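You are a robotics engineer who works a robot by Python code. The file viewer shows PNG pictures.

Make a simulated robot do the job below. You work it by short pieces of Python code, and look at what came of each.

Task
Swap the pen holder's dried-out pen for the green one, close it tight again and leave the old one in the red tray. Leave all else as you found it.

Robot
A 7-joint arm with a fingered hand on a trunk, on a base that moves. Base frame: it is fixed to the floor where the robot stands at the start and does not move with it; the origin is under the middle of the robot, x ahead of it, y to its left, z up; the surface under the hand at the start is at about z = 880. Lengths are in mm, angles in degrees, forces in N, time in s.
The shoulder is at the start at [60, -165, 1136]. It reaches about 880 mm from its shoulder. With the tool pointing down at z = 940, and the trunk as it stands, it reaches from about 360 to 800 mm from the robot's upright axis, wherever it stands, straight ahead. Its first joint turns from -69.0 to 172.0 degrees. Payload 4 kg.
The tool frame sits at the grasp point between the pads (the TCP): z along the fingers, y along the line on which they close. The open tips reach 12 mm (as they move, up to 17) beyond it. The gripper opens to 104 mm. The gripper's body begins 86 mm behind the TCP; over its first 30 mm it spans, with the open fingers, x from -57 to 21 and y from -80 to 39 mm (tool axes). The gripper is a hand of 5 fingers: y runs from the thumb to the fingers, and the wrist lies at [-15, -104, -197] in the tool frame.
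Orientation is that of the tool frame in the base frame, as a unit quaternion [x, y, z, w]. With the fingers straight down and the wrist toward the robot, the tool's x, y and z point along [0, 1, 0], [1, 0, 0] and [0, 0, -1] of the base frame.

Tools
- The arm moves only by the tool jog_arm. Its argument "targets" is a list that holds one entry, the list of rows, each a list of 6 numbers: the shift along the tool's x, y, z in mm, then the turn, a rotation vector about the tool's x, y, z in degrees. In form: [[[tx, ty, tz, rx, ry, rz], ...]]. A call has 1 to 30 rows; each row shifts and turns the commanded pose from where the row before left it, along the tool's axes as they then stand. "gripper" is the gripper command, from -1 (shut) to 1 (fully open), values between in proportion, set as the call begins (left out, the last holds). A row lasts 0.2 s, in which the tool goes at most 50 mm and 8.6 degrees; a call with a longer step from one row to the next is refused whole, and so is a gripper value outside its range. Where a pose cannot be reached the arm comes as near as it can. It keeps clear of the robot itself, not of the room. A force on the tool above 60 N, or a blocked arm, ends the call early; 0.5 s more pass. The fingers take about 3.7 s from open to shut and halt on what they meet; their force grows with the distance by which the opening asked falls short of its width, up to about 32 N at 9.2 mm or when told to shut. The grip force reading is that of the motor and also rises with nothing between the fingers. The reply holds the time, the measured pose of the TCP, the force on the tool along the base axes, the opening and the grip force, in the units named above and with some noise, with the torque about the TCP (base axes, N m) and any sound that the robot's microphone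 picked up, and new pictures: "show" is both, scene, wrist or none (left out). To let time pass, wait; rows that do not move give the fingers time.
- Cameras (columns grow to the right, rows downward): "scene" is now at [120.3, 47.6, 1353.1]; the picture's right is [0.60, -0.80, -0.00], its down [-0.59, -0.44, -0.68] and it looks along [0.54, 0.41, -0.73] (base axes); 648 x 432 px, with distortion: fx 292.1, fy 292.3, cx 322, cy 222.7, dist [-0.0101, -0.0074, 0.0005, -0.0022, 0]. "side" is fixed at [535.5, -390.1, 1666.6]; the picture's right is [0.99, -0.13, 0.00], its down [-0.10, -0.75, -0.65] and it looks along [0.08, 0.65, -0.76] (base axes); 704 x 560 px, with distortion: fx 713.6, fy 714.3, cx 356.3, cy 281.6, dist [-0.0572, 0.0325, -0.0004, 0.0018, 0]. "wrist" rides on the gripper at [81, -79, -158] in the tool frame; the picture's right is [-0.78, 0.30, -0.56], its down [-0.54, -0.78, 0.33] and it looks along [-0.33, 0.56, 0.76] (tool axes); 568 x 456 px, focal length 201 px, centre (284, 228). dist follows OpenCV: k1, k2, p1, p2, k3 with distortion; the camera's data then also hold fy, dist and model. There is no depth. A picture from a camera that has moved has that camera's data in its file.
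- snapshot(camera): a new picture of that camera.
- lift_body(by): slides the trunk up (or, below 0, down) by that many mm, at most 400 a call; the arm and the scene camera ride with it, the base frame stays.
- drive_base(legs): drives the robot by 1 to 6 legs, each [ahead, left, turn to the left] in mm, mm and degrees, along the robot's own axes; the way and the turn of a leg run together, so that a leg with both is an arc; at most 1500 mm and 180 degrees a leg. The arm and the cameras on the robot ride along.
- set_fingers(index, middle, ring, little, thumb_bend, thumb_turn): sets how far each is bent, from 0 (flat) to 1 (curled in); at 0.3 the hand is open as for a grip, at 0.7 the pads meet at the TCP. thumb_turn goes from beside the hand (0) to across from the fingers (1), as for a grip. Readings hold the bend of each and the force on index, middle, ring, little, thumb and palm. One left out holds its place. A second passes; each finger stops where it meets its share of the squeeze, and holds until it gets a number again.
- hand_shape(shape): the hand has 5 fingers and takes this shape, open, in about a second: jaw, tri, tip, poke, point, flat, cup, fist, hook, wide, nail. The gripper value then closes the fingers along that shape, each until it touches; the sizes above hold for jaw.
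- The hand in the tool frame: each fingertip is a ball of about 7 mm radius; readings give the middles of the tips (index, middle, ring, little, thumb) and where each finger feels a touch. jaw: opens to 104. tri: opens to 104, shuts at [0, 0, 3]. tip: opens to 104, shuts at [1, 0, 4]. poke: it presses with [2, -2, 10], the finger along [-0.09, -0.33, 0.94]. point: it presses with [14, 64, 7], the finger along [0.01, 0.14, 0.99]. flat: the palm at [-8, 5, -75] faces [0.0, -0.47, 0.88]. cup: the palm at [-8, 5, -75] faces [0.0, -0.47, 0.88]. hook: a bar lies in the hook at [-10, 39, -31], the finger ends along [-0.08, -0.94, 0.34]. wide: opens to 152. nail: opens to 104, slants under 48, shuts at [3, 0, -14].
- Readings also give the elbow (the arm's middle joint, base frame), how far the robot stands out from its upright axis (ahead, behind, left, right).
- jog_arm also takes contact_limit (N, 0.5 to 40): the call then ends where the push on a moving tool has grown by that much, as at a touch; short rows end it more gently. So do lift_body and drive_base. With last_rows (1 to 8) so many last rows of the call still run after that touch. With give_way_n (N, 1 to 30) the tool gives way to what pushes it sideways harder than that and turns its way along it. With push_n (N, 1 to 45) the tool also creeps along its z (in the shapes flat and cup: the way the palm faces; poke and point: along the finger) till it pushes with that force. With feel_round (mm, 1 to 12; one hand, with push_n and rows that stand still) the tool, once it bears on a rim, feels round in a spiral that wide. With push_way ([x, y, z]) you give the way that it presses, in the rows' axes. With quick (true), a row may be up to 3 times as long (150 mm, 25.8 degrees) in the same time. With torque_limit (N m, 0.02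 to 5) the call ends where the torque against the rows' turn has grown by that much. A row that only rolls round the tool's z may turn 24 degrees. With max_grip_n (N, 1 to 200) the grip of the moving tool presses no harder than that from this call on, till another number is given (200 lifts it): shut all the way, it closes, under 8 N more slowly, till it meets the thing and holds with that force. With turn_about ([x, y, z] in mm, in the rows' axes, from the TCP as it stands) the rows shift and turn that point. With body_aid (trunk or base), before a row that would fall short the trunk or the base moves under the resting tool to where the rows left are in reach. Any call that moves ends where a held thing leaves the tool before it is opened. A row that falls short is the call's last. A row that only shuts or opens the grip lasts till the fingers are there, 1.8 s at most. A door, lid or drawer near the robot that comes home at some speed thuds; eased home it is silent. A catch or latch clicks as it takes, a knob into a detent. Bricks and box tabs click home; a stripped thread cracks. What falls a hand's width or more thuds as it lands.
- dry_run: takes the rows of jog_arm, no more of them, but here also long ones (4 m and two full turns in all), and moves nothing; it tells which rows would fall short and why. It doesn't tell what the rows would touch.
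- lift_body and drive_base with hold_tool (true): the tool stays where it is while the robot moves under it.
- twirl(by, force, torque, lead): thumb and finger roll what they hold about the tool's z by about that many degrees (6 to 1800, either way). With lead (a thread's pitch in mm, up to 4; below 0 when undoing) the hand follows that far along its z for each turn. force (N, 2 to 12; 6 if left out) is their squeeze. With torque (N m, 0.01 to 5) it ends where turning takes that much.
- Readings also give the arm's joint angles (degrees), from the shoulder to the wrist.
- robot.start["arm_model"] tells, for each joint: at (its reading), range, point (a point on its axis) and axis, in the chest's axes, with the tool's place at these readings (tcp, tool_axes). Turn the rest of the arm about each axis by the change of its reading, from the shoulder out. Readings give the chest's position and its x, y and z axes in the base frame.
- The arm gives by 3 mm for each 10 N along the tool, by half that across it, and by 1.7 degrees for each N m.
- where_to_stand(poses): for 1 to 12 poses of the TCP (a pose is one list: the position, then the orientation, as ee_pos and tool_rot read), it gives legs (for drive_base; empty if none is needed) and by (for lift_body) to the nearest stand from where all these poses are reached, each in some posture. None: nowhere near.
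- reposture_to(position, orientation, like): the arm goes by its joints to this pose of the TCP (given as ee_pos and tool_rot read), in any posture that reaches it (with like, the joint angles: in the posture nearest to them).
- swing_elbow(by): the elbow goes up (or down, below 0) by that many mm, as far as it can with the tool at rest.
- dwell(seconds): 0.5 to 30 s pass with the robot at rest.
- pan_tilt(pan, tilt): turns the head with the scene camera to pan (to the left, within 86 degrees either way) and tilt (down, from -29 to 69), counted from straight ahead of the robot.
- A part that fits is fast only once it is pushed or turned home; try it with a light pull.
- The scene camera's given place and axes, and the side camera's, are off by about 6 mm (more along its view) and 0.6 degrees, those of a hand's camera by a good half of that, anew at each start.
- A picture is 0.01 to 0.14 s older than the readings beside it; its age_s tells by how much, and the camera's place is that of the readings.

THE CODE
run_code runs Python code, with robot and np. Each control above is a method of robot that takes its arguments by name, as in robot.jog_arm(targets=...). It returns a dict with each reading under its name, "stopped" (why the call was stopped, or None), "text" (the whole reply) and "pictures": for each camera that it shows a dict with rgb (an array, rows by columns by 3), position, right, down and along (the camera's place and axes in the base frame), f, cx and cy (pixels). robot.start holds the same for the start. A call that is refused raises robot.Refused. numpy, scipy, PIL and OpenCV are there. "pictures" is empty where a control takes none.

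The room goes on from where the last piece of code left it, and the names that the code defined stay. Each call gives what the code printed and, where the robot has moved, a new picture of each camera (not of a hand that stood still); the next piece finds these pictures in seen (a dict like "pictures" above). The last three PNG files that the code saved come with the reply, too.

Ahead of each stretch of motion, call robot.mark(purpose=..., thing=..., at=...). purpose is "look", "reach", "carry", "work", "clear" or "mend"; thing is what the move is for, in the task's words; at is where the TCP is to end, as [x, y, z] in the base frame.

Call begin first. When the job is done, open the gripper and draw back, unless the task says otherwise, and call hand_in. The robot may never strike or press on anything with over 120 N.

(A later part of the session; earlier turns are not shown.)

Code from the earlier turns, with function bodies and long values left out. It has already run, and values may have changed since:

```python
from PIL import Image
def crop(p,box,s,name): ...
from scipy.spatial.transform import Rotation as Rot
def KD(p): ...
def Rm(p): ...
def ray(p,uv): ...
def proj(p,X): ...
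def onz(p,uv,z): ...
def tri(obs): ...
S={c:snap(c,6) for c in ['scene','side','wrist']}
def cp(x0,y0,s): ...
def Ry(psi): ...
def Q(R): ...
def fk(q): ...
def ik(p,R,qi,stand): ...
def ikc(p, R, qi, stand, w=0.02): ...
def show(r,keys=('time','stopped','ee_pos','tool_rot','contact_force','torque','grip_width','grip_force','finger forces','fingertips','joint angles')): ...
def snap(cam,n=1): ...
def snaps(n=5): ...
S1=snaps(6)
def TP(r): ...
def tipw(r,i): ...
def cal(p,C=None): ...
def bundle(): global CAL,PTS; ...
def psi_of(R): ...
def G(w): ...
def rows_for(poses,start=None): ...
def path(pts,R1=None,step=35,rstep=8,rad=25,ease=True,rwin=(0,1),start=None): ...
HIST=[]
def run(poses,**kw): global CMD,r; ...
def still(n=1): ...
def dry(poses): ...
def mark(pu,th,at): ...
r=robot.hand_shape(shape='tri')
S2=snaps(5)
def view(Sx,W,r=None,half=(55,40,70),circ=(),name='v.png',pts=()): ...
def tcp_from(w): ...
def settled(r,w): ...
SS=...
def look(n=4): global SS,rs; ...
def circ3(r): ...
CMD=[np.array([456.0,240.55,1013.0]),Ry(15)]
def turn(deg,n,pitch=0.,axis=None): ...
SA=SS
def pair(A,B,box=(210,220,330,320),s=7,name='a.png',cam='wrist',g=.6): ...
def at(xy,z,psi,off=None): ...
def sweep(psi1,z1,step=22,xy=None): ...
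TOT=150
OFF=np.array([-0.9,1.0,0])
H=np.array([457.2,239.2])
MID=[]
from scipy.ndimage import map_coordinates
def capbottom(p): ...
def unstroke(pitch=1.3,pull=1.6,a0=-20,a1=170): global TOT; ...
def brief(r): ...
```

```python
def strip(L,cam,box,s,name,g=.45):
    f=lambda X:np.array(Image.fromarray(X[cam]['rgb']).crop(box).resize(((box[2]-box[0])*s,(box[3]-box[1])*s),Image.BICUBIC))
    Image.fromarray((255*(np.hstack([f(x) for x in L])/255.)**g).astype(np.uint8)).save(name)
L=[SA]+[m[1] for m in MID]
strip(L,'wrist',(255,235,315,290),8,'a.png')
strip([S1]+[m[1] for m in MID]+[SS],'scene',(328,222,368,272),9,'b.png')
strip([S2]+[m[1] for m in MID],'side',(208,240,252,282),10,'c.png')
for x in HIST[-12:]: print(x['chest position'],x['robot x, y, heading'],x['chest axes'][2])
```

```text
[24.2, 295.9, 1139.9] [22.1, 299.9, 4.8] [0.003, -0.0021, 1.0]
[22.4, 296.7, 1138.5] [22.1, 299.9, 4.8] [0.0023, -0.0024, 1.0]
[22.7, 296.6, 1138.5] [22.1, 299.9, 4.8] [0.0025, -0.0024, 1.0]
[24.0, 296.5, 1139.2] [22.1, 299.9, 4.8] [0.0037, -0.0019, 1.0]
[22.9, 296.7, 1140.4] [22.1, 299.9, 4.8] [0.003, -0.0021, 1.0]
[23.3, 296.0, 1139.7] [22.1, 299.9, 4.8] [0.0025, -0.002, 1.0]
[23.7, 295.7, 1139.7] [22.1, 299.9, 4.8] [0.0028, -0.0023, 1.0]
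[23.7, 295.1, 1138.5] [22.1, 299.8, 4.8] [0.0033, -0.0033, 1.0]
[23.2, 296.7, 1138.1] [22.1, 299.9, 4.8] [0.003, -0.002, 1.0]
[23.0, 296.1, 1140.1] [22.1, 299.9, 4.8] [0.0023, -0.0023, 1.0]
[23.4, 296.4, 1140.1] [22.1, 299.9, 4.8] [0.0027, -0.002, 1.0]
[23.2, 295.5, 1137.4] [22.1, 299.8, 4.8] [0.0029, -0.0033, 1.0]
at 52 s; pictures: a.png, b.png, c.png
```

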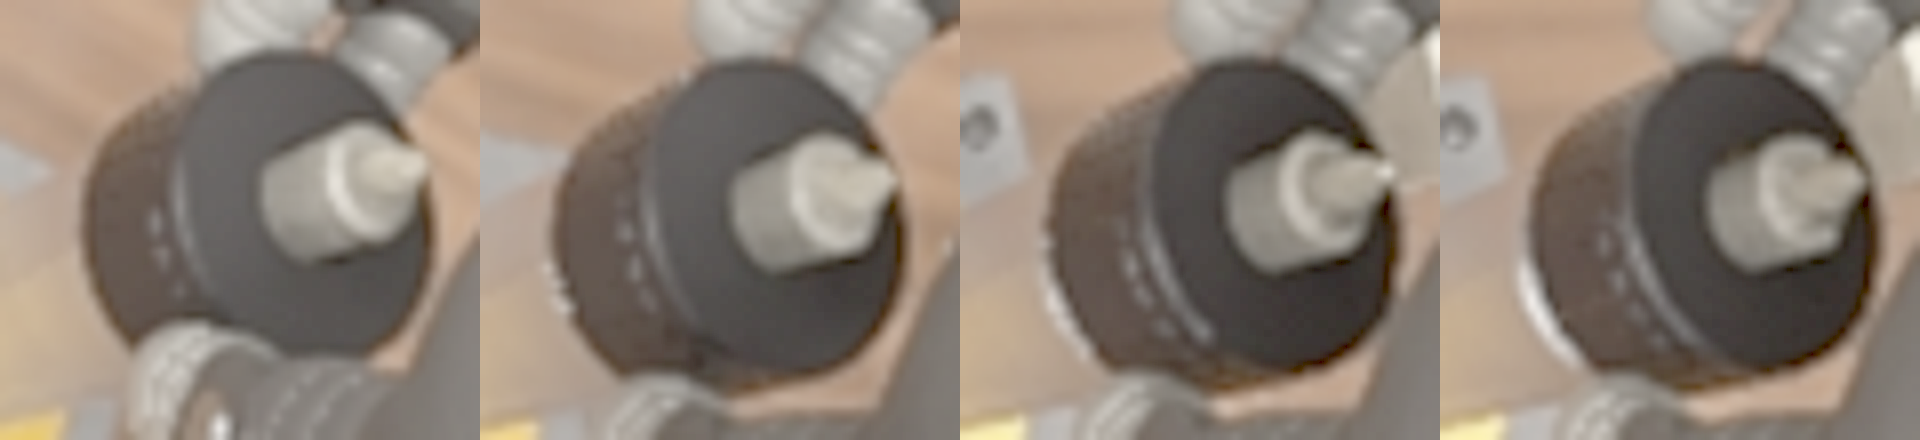

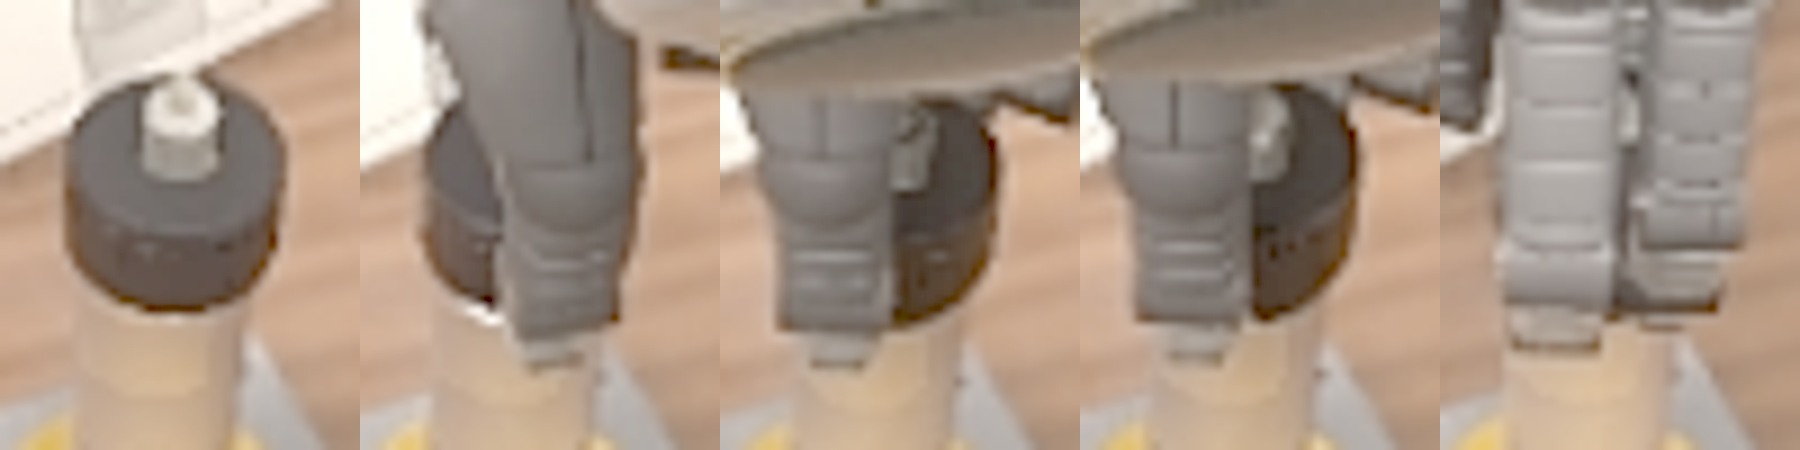

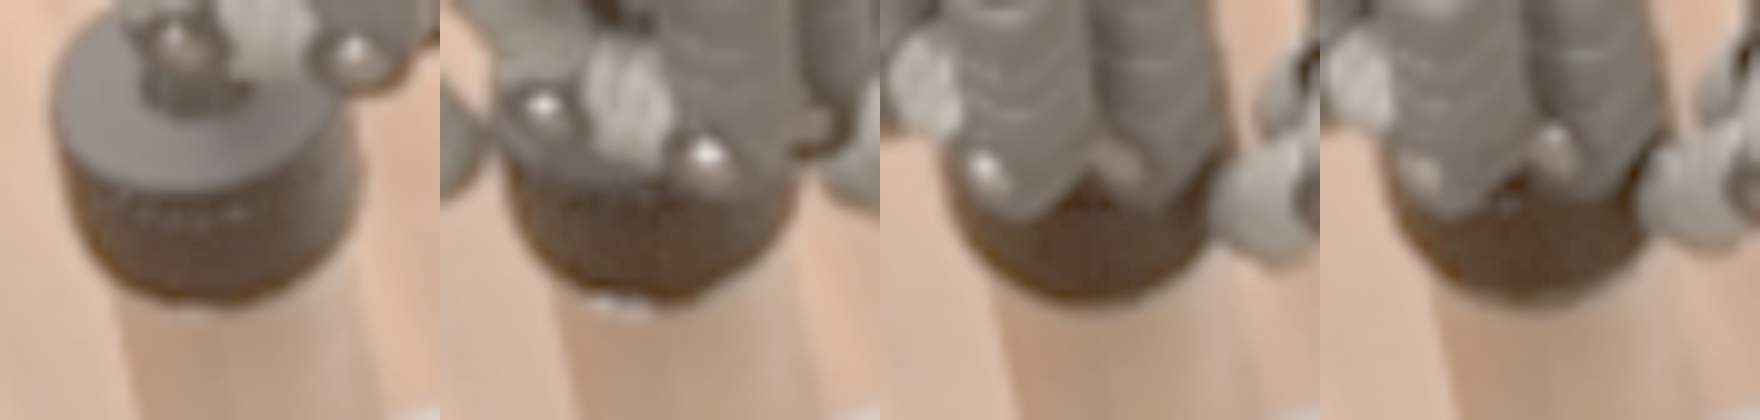

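```python
CMD[0]=CMD[0]+[1.0,2.4,-1.3]; H=H+[0.9,1.1]
def unstroke(pitch=1.5,pull=1.8,a0=-20,a1=165):
    global TOT
    z0=1013+pitch*TOT/360
    mark('reach',"pen holder's cap",[*H,z0])
    run(still(1),gripper=G(40))
    run(sweep(a0,z0))
    if r['stopped']: return
    run(still(1),gripper=-1,max_grip_n=16);print(circ3(r))
    z1=z0+pitch*(a1-a0)/360+pull
    mark('work',"pen holder's cap",[*H,z1])
    ps=sweep(a1,z1,20);run(ps+[ps[-1]]*3);print(circ3(r));TOT+=a1-a0;print('TOT',TOT)
for i in range(2):
    unstroke()
    Fm=np.array(r.get('mean force',r['contact_force']))
    if r['stopped'] or Fm[2]>-1.6 or np.hypot(*Fm[:2])>9: break
look();pair(SA,SS)
```

```text
t 55.1 None | p [ 459.1  238.4 1016.2] d [ 0.07 -2.14 -1.17] psi 170.1 tilt [-0.24  0.1 ] F [ 0.  -0.3  0.1] Fm [-0.17, -0.59, 0.68] T [-0.02  0.02 -0.01] w 39.7 0.2 ff [0. 0. 0.]
t 57.8 None | p [ 457.6  240.6 1017.1] d [ 0.13 -0.89  0.56] psi -20.0 tilt [0.38 0.26] F [-0.3  0.1 -0.8] Fm None T [ 0.01 -0.04  0.  ] w 39.9 0.1 ff [0.1 0.1 0. ]
t 59.0 None | p [ 458.4  241.9 1015.3] d [ 0.93  0.41 -1.24] psi -20.0 tilt [0.19 0.13] F [ 0.4 -0.3 -0.4] Fm [0.14, 0.08, 0.15] T [ 0.   -0.03 -0.04] w 31.6 11.4 ff [ 4.7  7.  11.5]
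(array([1.29, 0.77, 3.17]), np.float64(23.06910739830348))
t 62.4 None | p [ 459.   239.3 1018.4] d [ 0.17  0.13 -0.71] psi 165.0 tilt [0.09 0.07] F [-0.2 -0.7 -3.3] Fm [-0.78, -0.32, -2.25] T [ 0.01  0.02 -0.02] w 29.3 16.2 ff [ 5.4  8.1 12.1]
(array([-1.92,  0.27,  3.77]), np.float64(23.296394581006034))
TOT 1035
t 63.9 None | p [ 460.6  239.6 1019.1] d [ 1.77  0.43 -0.01] psi 165.0 tilt [0.09 0.07] F [ 0.4 -1.  -0.8] Fm [-0.28, -0.26, -1.39] T [ 0.01 -0.02  0.03] w 40.3 0.0 ff [0.1 0.  0. ]
t 66.5 None | p [ 457.8  240.6 1018. ] d [ 0.33 -0.89  0.69] psi -19.8 tilt [0.28 0.2 ] F [-0.5  0.3  0.4] Fm None T [ 0.02 -0.04  0.  ] w 40.7 0.0 ff [0.1 0.  0. ]
t 67.8 None | p [ 458.8  242.6 1017.7] d [1.33 1.11 0.39] psi -20.0 tilt [ 0.13 -0.19] F [-0.1 -0.5 -0.2] Fm [0.28, 0.19, 0.4] T [-0.02 -0.02 -0.02] w 30.7 12.4 ff [ 4.7  5.7 10. ]
(array([-1.31,  0.15,  3.53]), np.float64(23.31134870232487))
t 70.7 None | p [ 459.3  239.  1019.1] d [ 0.47 -0.17 -0.78] psi 164.9 tilt [0.02 0.16] F [-2.4 -0.4 -4.7] Fm [-2.82, -0.95, -3.93] T [ 0.    0.05 -0.04] w 28.5 15.9 ff [ 6.5  9.2 13.3]
(array([-3.04,  1.18,  3.17]), np.float64(23.19718600984848))
TOT 1220
settled [ 459.91  238.75 1019.26] d [ 1.07 -0.42 -0.63] psi 164.84 tilt [-0.08  0.11]
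at 71 s; pictures: scene, wrist, side, a.png
```

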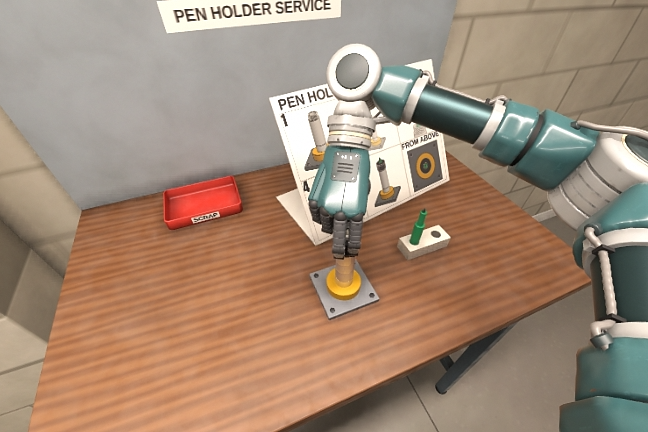

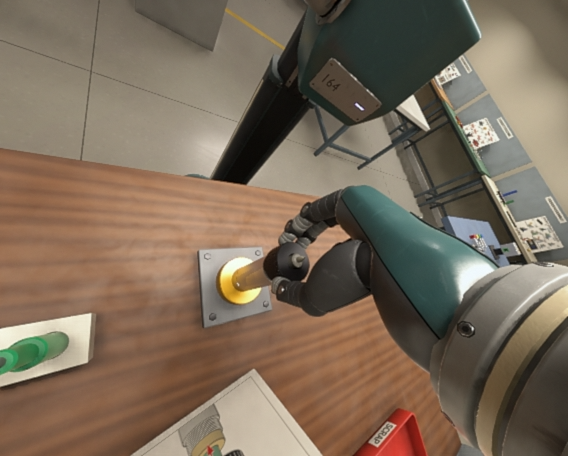

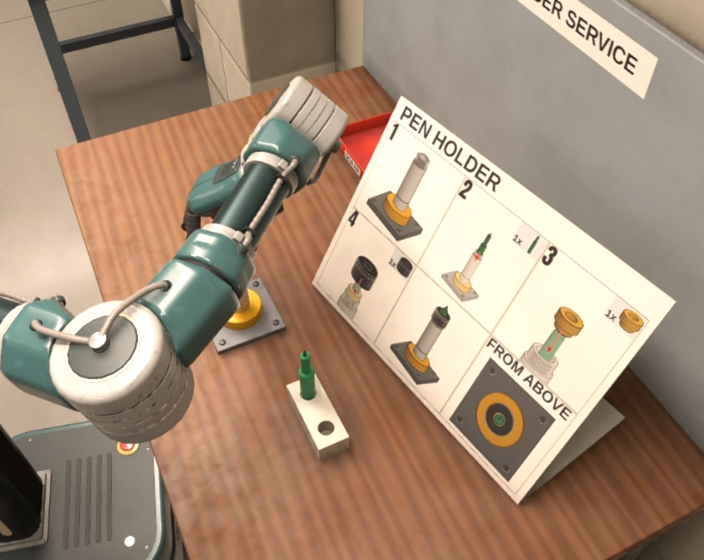

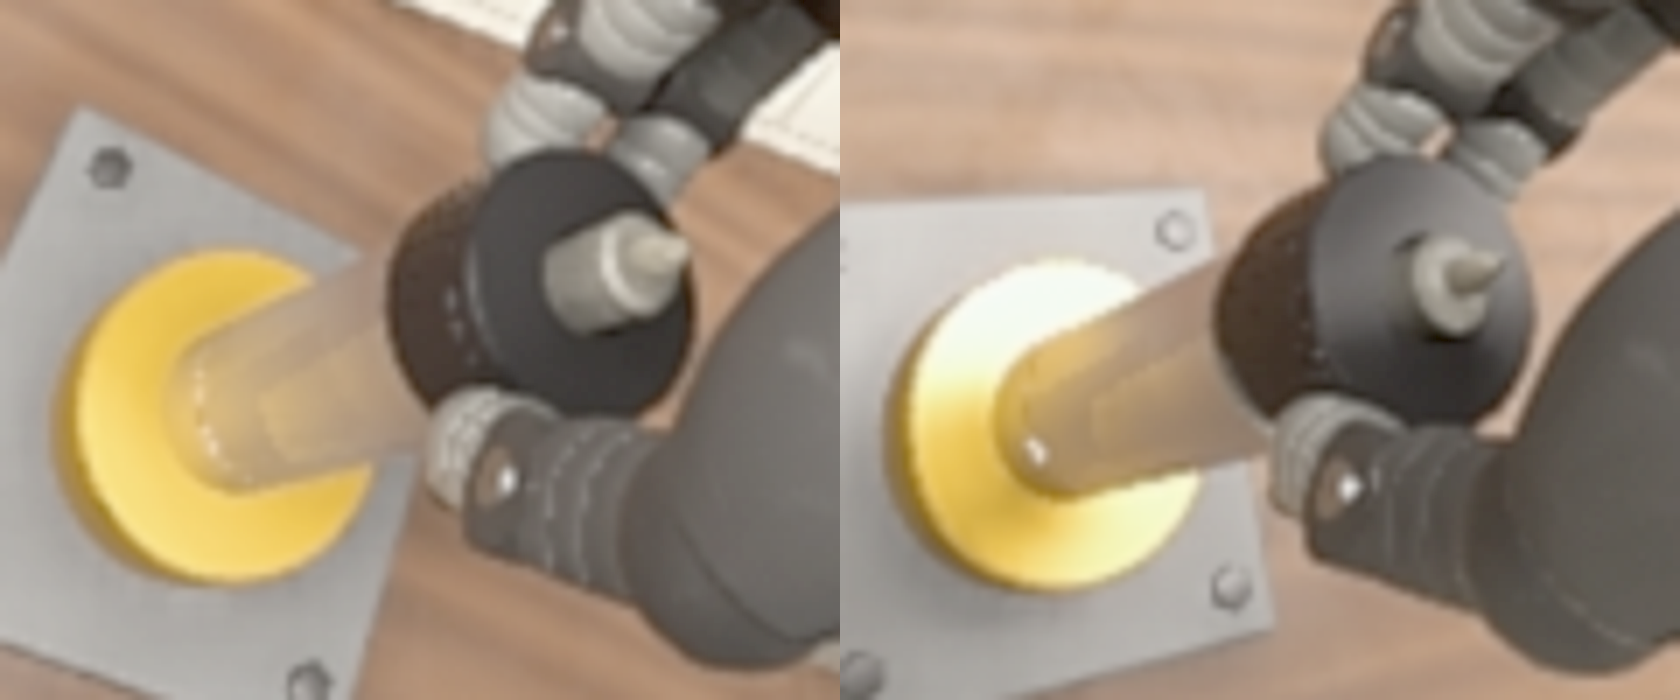

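```python
for i in range(2):
    unstroke(pull=2.1)
    Fm=np.array(r.get('mean force',r['contact_force']))
    if r['stopped'] or Fm[2]>-2.0 or np.hypot(*Fm[:2])>9: break
look();pair(SA,SS)
```

```text
t 72.7 None | p [ 459.5  239.2 1019.2] d [ 0.67  0.03 -0.68] psi 164.9 tilt [-0.14  0.18] F [ 0.7 -0.6 -0.4] Fm [-0.65, -0.14, -0.19] T [-0.04  0.03  0.03] w 40.0 0.2 ff [0.  0.1 0. ]
t 75.2 None | p [ 457.3  242.5 1019.3] d [-0.17  1.01  1.22] psi -19.8 tilt [0.47 0.33] F [ 0.  -0.3  0.4] Fm None T [ 0.   -0.01  0.01] w 40.0 0.1 ff [0.1 0.  0. ]
t 76.5 None | p [ 458.2  241.8 1018.1] d [0.73 0.31 0.02] psi -19.7 tilt [0.19 0.13] F [ 1.8 -0.7 -0.8] Fm [0.98, -0.12, 0.1] T [-0.06 -0.01  0.01] w 30.6 12.0 ff [4.3 7.  9.9]
(array([-2.05,  0.21,  3.73]), np.float64(23.470750650483513))
t 79.5 None | p [ 459.5  238.1 1020.1] d [ 0.67 -1.07 -0.85] psi 165.1 tilt [-0.23  0.11] F [-5.1 -4.4 -3.8] Fm [-4.7, -3.26, -3.36] T [0.03 0.05 0.  ] w 29.0 15.9 ff [ 7.3  9.7 13.6]
(array([-1.99,  0.81,  3.4 ]), np.float64(22.91994277515498))
TOT 1405
t 81.9 None | p [ 458.7  237.6 1018.3] d [-0.13 -1.57 -2.65] psi 165.2 tilt [-0.35  0.45] F [0.4 0.1 0.7] Fm [-0.49, -0.57, 1.01] T [ 0.02  0.01 -0.01] w 40.6 0.1 ff [0.1 0.1 0. ]
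t 84.4 None | p [ 459.6  242.2 1019.4] d [2.13 0.71 0.55] psi -20.2 tilt [0.44 0.17] F [-0.1  0.   0. ] Fm None T [ 0.   -0.04  0.  ] w 40.6 0.1 ff [0. 0. 0.]
t 85.7 None | p [ 459.4  242.5 1019.3] d [1.93 1.01 0.45] psi -20.0 tilt [ 0.23 -0.12] F [ 1.1 -0.1  0.2] Fm [0.97, -0.34, -0.17] T [ 0.01 -0.01  0.  ] w 30.5 11.5 ff [4.9 5.  8.2]
(array([-3.08,  0.54,  3.53]), np.float64(23.244663624268732))
t 89.0 None | p [ 459.1  239.4 1023.2] d [0.27 0.23 1.48] psi 164.6 tilt [0. 0.] F [-1.7 -1.3  2. ] Fm [-1.56, -1.16, 1.26] T [-0.01  0.    0.01] w 29.5 15.4 ff [ 5.5  7.6 12. ]
(array([-2.6 ,  0.31,  3.4 ]), np.float64(22.694822419885885))
TOT 1590
settled [ 460.01  240.19 1023.31] d [1.18 1.02 1.58] psi 164.62 tilt [0.01 0.01]
at 89 s; pictures: scene, wrist, side, a.png
```

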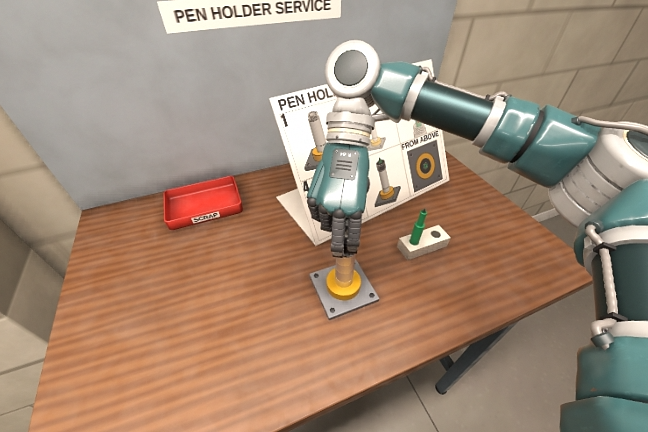

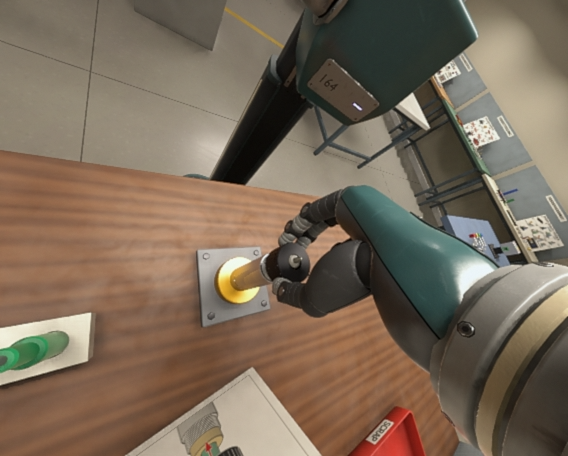

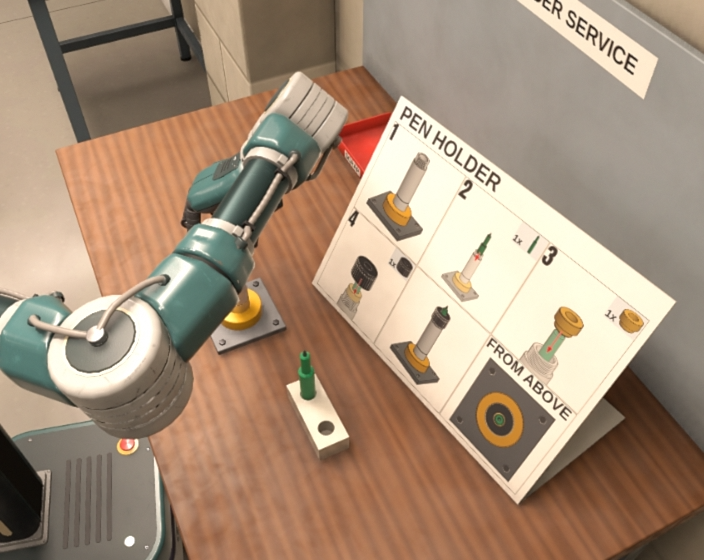

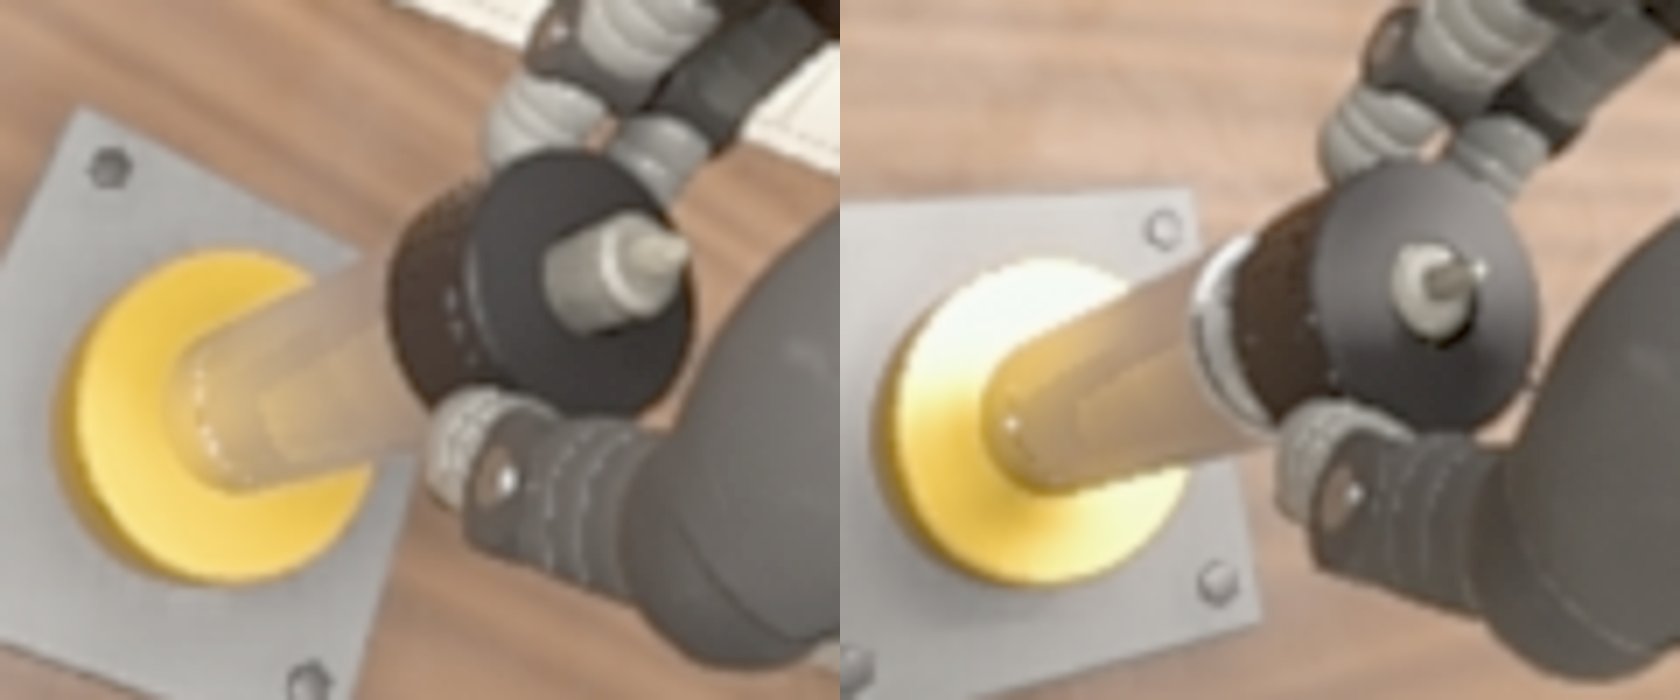

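```python
S5=SS;r5=r;CMD_free=[CMD[0].copy(),CMD[1].copy()]
CAPSPOT=np.array([385.,395.])
mark('carry',"pen holder's cap",[*CAPSPOT,899])
run(path([CMD[0]+[-0.3,-0.3,50]],step=5,ease=False),contact_limit=7)
print(circ3(r))
look();view(SS,[*H,1030],r,circ=[(PTS['oldneck'],6)],half=(55,60,70))
```

```text
t 91.7 None | p [ 460.   240.6 1073.1] d [1.47 1.73 1.38] psi 164.6 tilt [0. 0.] F [ 0.5 -0.1 -1.3] Fm None T [-0.01 -0.02 -0.01] w 29.7 11.4 ff [3.5 5.3 9. ]
(array([-2.63,  0.12,  3.5 ]), np.float64(22.8670657630474))
settled [ 460.1   238.79 1073.28] d [ 1.57 -0.08  1.55] psi 164.59 tilt [-0.02  0.03]
scene cp(293,180,5.4545)
wrist cp(208,209,5.0000)
side cp(156,173,4.2857)
at 92 s; pictures: scene, wrist, side, v.png
```

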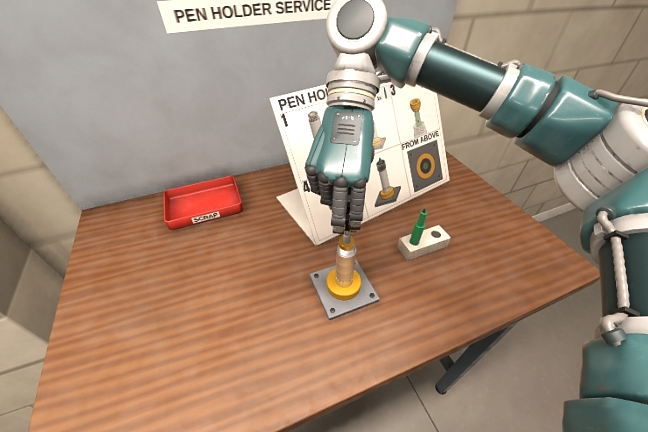

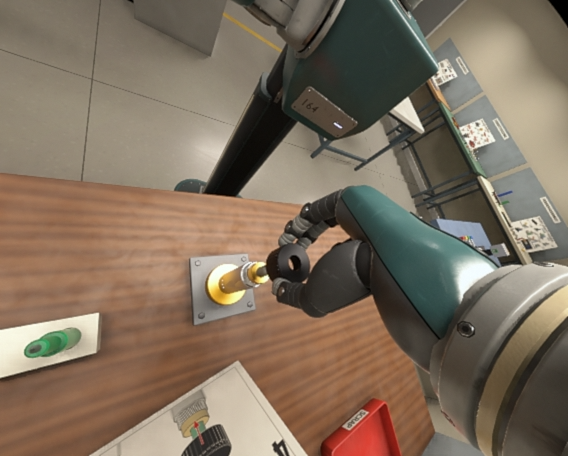

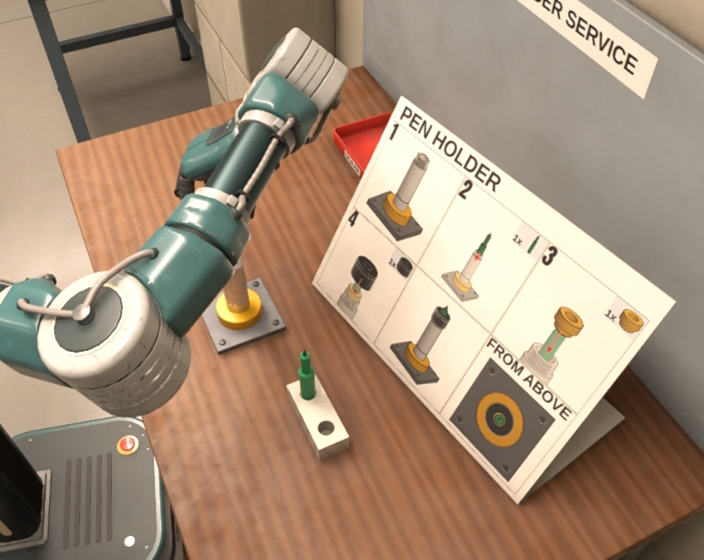

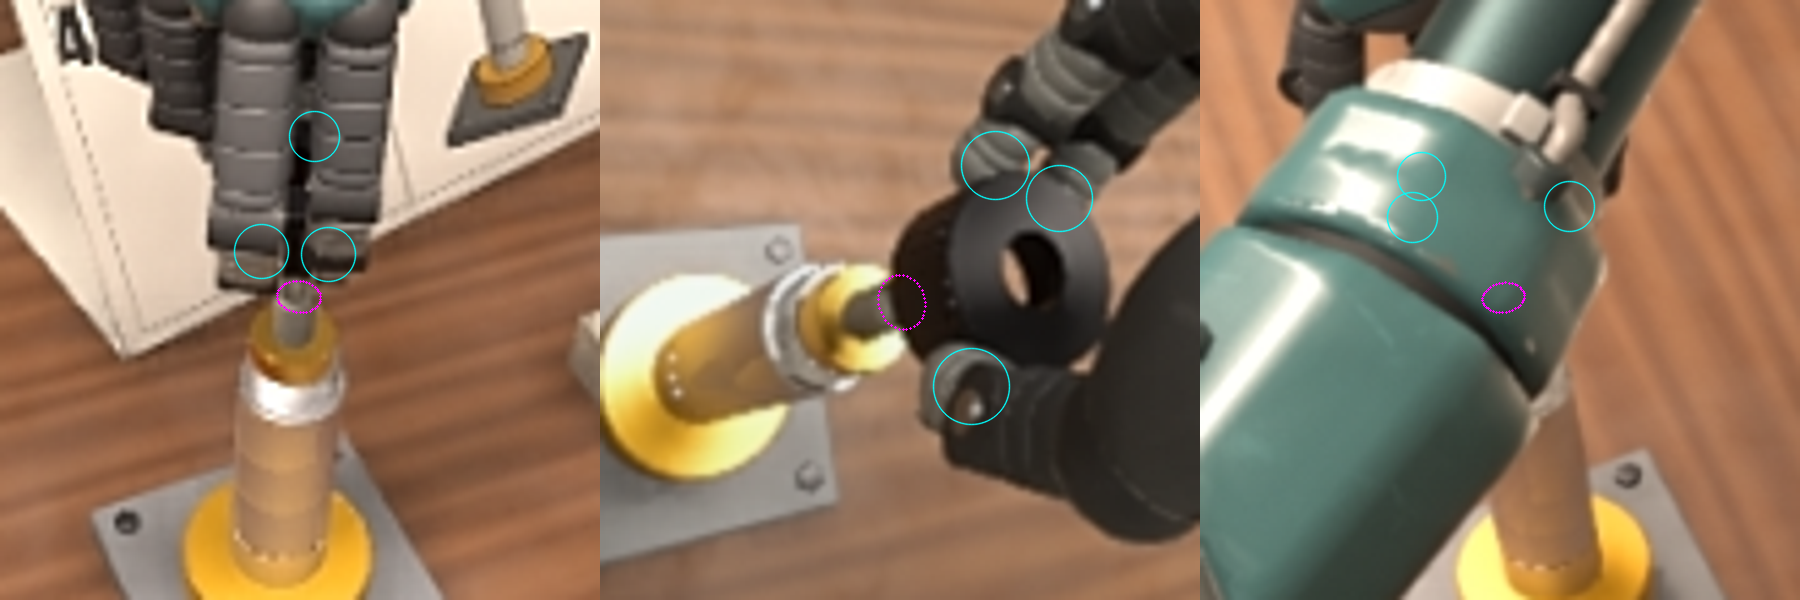

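```python
S6=SS;r6=r
CMD[0]=CMD[0]+[1.0,0.5,0.7]
ps=path([[415,335,1075],[*CAPSPOT,1010],[*CAPSPOT,910]],Ry(55),step=40,rstep=16,rad=50,rwin=(0.0,.7))
dry(ps);print(len(ps))
try: run(ps)
except robot.Refused as ex:
    print(ex);run(path([[415,335,1075],[*CAPSPOT,1010],[*CAPSPOT,910]],Ry(55),step=40,rstep=8.5,rad=50,rwin=(0.0,.72)))
print(r['elbow'])
run(path([[*CAPSPOT,891]],step=2,ease=False),contact_limit=3)
look();view(SS,[*H,1015],None,circ=[(PTS['oldneck'],6)],half=(25,40,30))
S7=SS
```

```text
every row is in reach
fingertips at the last pose, as now bent (base frame): [[390.0, 417.0, 906.0], [407.0, 409.0, 906.0], [404.0, 377.0, 976.0], [413.0, 369.0, 981.0], [374.0, 376.0, 907.0]]
16
row 4 steps farther than a row can; nothing moved
t 97.9 None | p [385.3 397.3 910.4] d [0.3 2.3 0.4] psi 54.8 tilt [-0.04  0.25] F [-0.4 -0.1 -0.5] Fm None T [-0.01  0.02 -0.03] w 29.9 11.4 ff [4.2 5.5 9.2]
[397.1, 16.8, 1233.3]
t 100.4 stopped in row 10: the force on the tool changed by as much as was asked; the commanded pose now lies on the row's line, as far along as the tool got | p [387.7 398.4 895.5] d [0. 0. 0.] psi 54.8 tilt [-0.04  0.25] F [0.8 0.3 0.8] Fm None T [ 0.02  0.04 -0.01] w 30.9 13.3 ff [ 5.3  7.3 12. ]
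   > stopped in row 10: the force on the tool changed by as much as was asked; the commanded pose now lies on the row's line, as far along as the tool got
settled [387.02 396.66 896.3 ] d [-0.68 -1.74  0.8 ] psi 54.80 tilt [-0.12  0.12]
scene cp(323,217,12.0000)
wrist cp(566,467,7.5000)
side cp(198,222,10.0000)
at 100 s; pictures: scene, wrist, side, v.png
```

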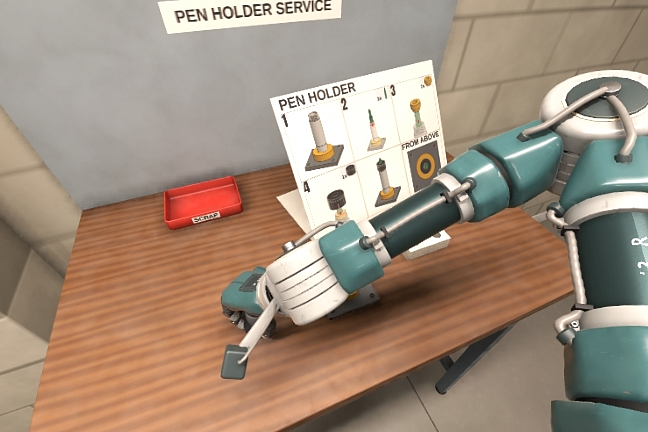

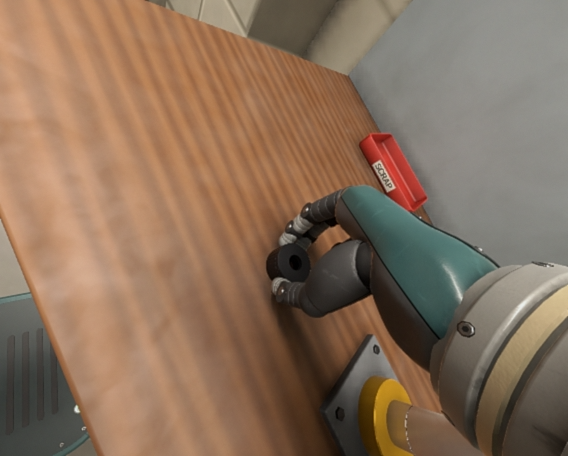

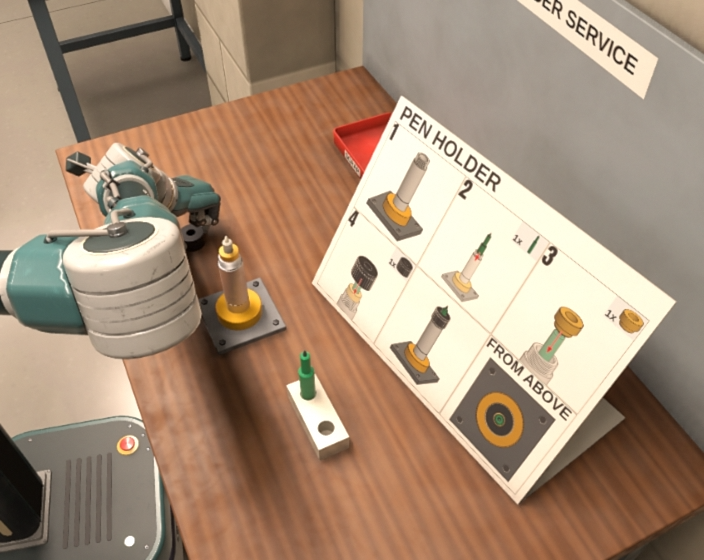

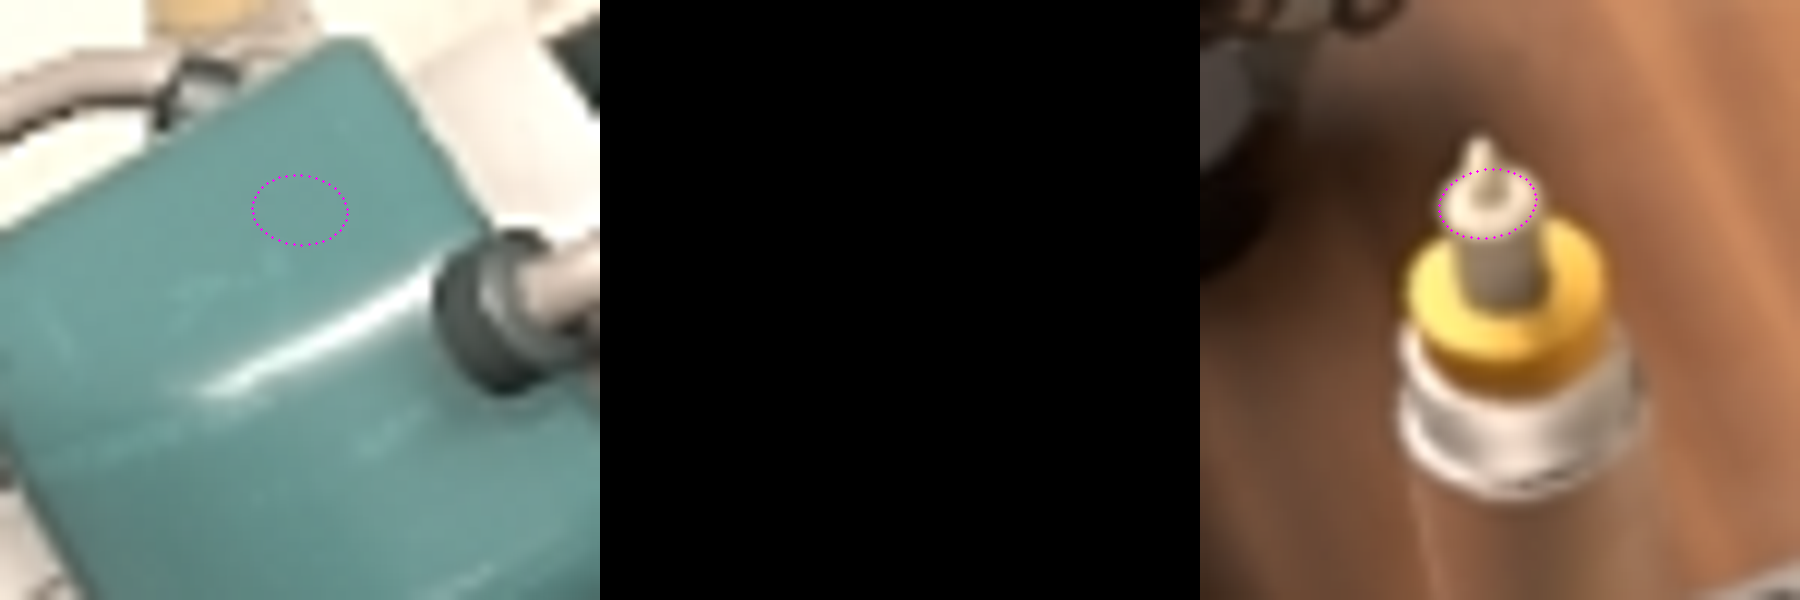

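```python
def run(poses,**kw):
    global CMD,r
    rows=rows_for(poses)
    for row in rows:
        for i in range(6):
            if abs(row[i])<1e-6: row[i]=0.0
    old=CMD
    r=robot.jog_arm(targets=[rows],**kw);HIST.append(r)
    CMD=[np.array(poses[-1][0],float),poses[-1][1]]
    if r['stopped']:
        p,R=TP(r)
        if "row's line" in r['stopped']:
            best=None;L=[old]+list(poses)
            for (a0,Ra),(a1,Rb) in zip(L[:-1],L[1:]):
                rv=Rot.from_matrix(Ra.T@Rb).as_rotvec()
                for u in np.linspace(0,1,41):
                    q=a0+(a1-a0)*u;Rq=Ra@Rot.from_rotvec(rv*u).as_matrix()
                    c_=np.sum((q-p)**2)+(5*np.degrees(Rot.from_matrix(Rq.T@R).magnitude()))**2
                    if best is None or c_<best[0]: best=(c_,q,Rq)
            CMD=[best[1],best[2]]
        else: CMD=[p,R]
    brief(r);return r
CMD=[np.array([387.0,397.4,895.8]),Ry(54.85)]
CAP_POSE=[CMD[0].copy(),CMD[1].copy()];CAP_OFF=circ3(r)[0];print(CAP_OFF)
mark('clear',"pen holder's cap",CMD[0])
run(still(1),gripper=G(42))
H=np.array([458.3,240.5]);OFF=np.array([-0.5,1.2,0])
pb,Rb=at(H,1022,60)
mark('reach',"brass bush",pb)
ps=path([[*CMD[0][:2],960],[400,365,1075],[*pb[:2],1085],pb],Rb,step=45,rad=40,rwin=(.2,.8))
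run(ps+[ps[-1]])
print(r['elbow'],r['fingertips'])
look(5);view(SS,[*H,1015],r,circ=[(PTS['oldneck'],6),([*H,1017],12.5),([*H,1009],14)],half=(35,40,40))
```

```text
[-4.16  0.47  3.23]
t 101.9 None | p [387.6 398.4 895.4] d [ 0.6  1.  -0.4] psi 54.8 tilt [-0.04  0.25] F [-0.2  0.2 -0.1] Fm [0.23, 0.03, 0.14] T [-0.03 -0.02  0.  ] w 42.0 0.0 ff [0.1 0.1 0. ]
t 105.3 None | p [ 454.   238.9 1021.3] d [-3.27 -0.81 -0.7 ] psi 59.9 tilt [ 0.05 -0.25] F [-1.1  1.3  0.8] Fm None T [ 0.02 -0.01 -0.02] w 42.4 0.1 ff [0.  0.  0.1]
[266.4, -142.3, 1218.9] [[8.8, 27.8, 3.9], [-8.5, 28.5, 4.5], [-24.5, -6.5, -55.5], [-36.3, -8.0, -61.6], [0.6, -29.5, 3.4]]
settled [ 454.8   238.99 1022.54] d [-2.47 -0.72  0.54] psi 59.91 tilt [-0.09 -0.18]
scene cp(312,207,8.5714)
wrist cp(247,222,7.5000)
side cp(188,212,7.5000)
at 105 s; pictures: scene, wrist, side, v.png
```

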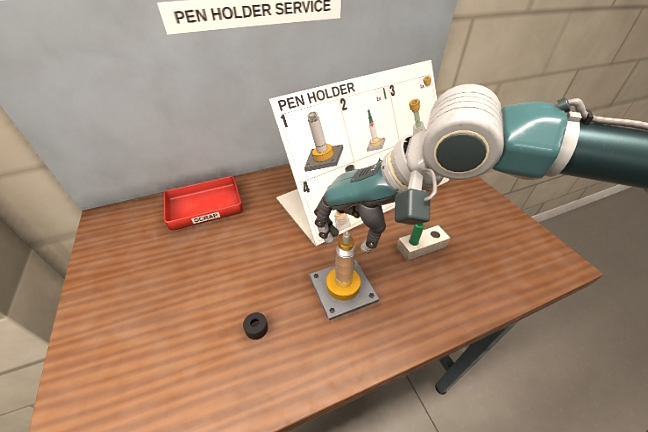

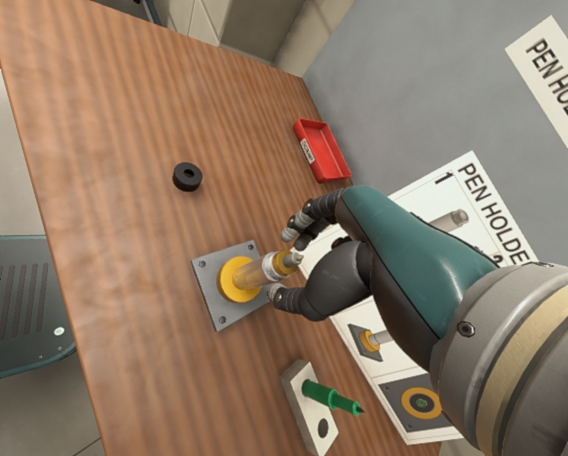

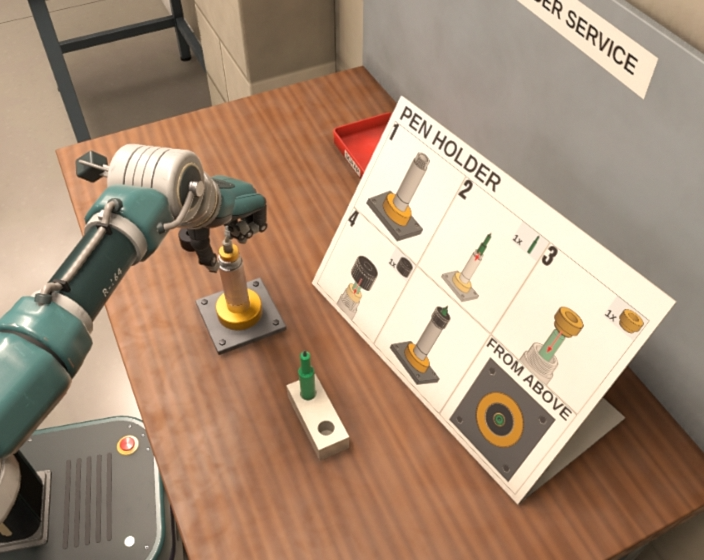

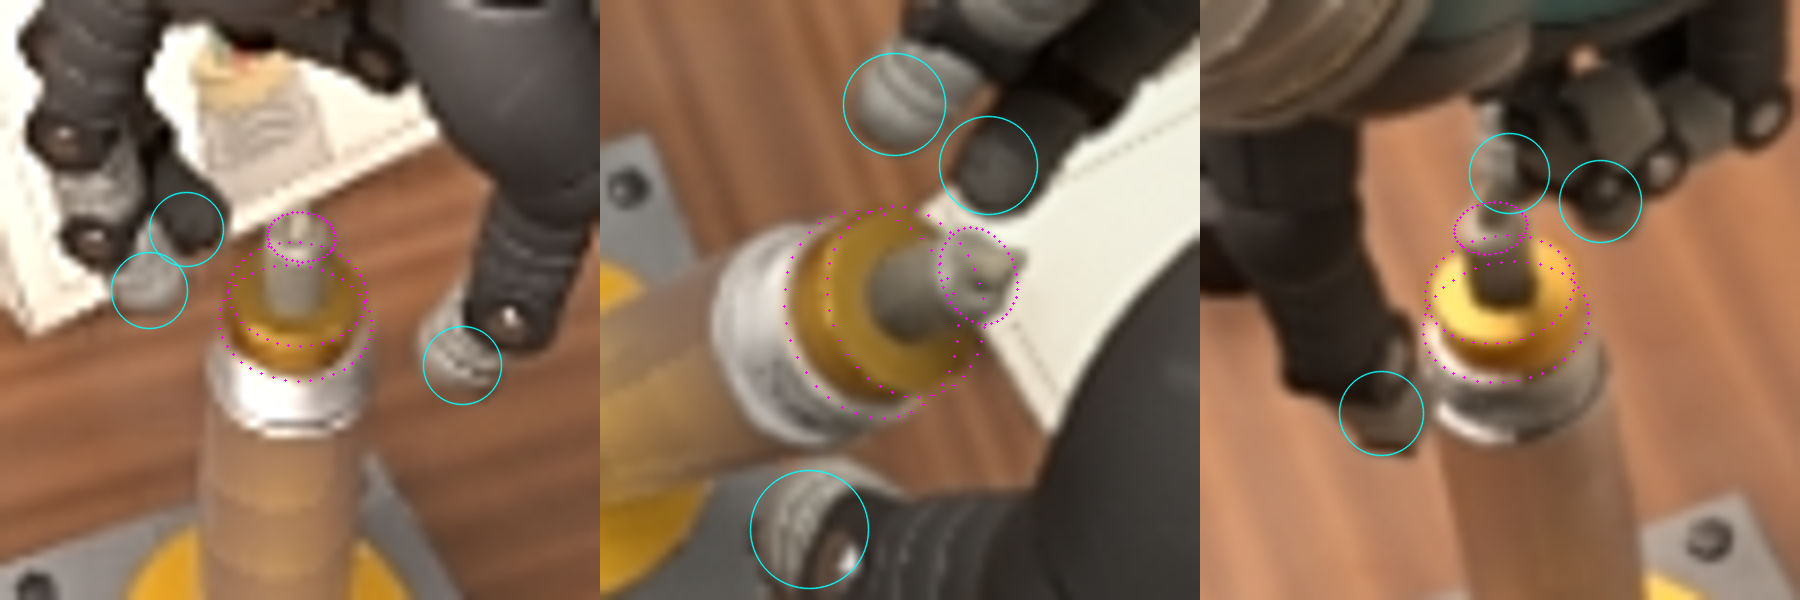

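```python
S8=SS;r8=r
def sync():
    global CMD
    p=(TP(r)[0]+TP(rs)[0])/2;print('sync',p-CMD[0]);CMD=[p,CMD[1]]
sync()
pb,Rb=at(H,1017.2,60)
mark('reach',"brass bush",pb)
run(path([pb],step=3),gripper=G(27))
run(still(1),gripper=-1,max_grip_n=9);print(circ3(r),r.get('touch'))
look(4);view(SS,[*H,1015],r,circ=[(PTS['oldneck'],6),([*H,1016.5],12.5)],half=(35,40,40))
```

```text
sync [-2.87 -0.77 -0.08]
t 106.1 None | p [ 458.   239.6 1017.3] d [ 0.73 -0.11  0.1 ] psi 59.9 tilt [ 0.05 -0.25] F [-0.7 -0.3 -0.4] Fm None T [0.04 0.01 0.  ] w 30.4 1.3 ff [0.1 0.  0. ]
t 107.6 None | p [ 458.5  239.5 1017.1] d [ 1.23 -0.21 -0.1 ] psi 59.7 tilt [-0.06 -0.22] F [ 2.4  0.1 -0.4] Fm [0.73, 0.42, 0.42] T [-0.02  0.   -0.01] w 19.1 8.9 ff [4.3 5.7 6.8]
(array([0.82, 0.95, 3.23]), np.float64(17.034738234656388)) [[6.3, 12.0, 3.9], [-4.6, 12.3, 6.6], None, None, [-0.3, -10.4, 3.5]]
settled [ 460.46  238.13 1016.3 ] d [ 3.19 -1.58 -0.9 ] psi 59.74 tilt [ 0.01 -0.26]
scene cp(312,207,8.5714)
wrist cp(246,220,7.5000)
side cp(188,212,7.5000)
at 108 s; pictures: scene, wrist, side, v.png
```

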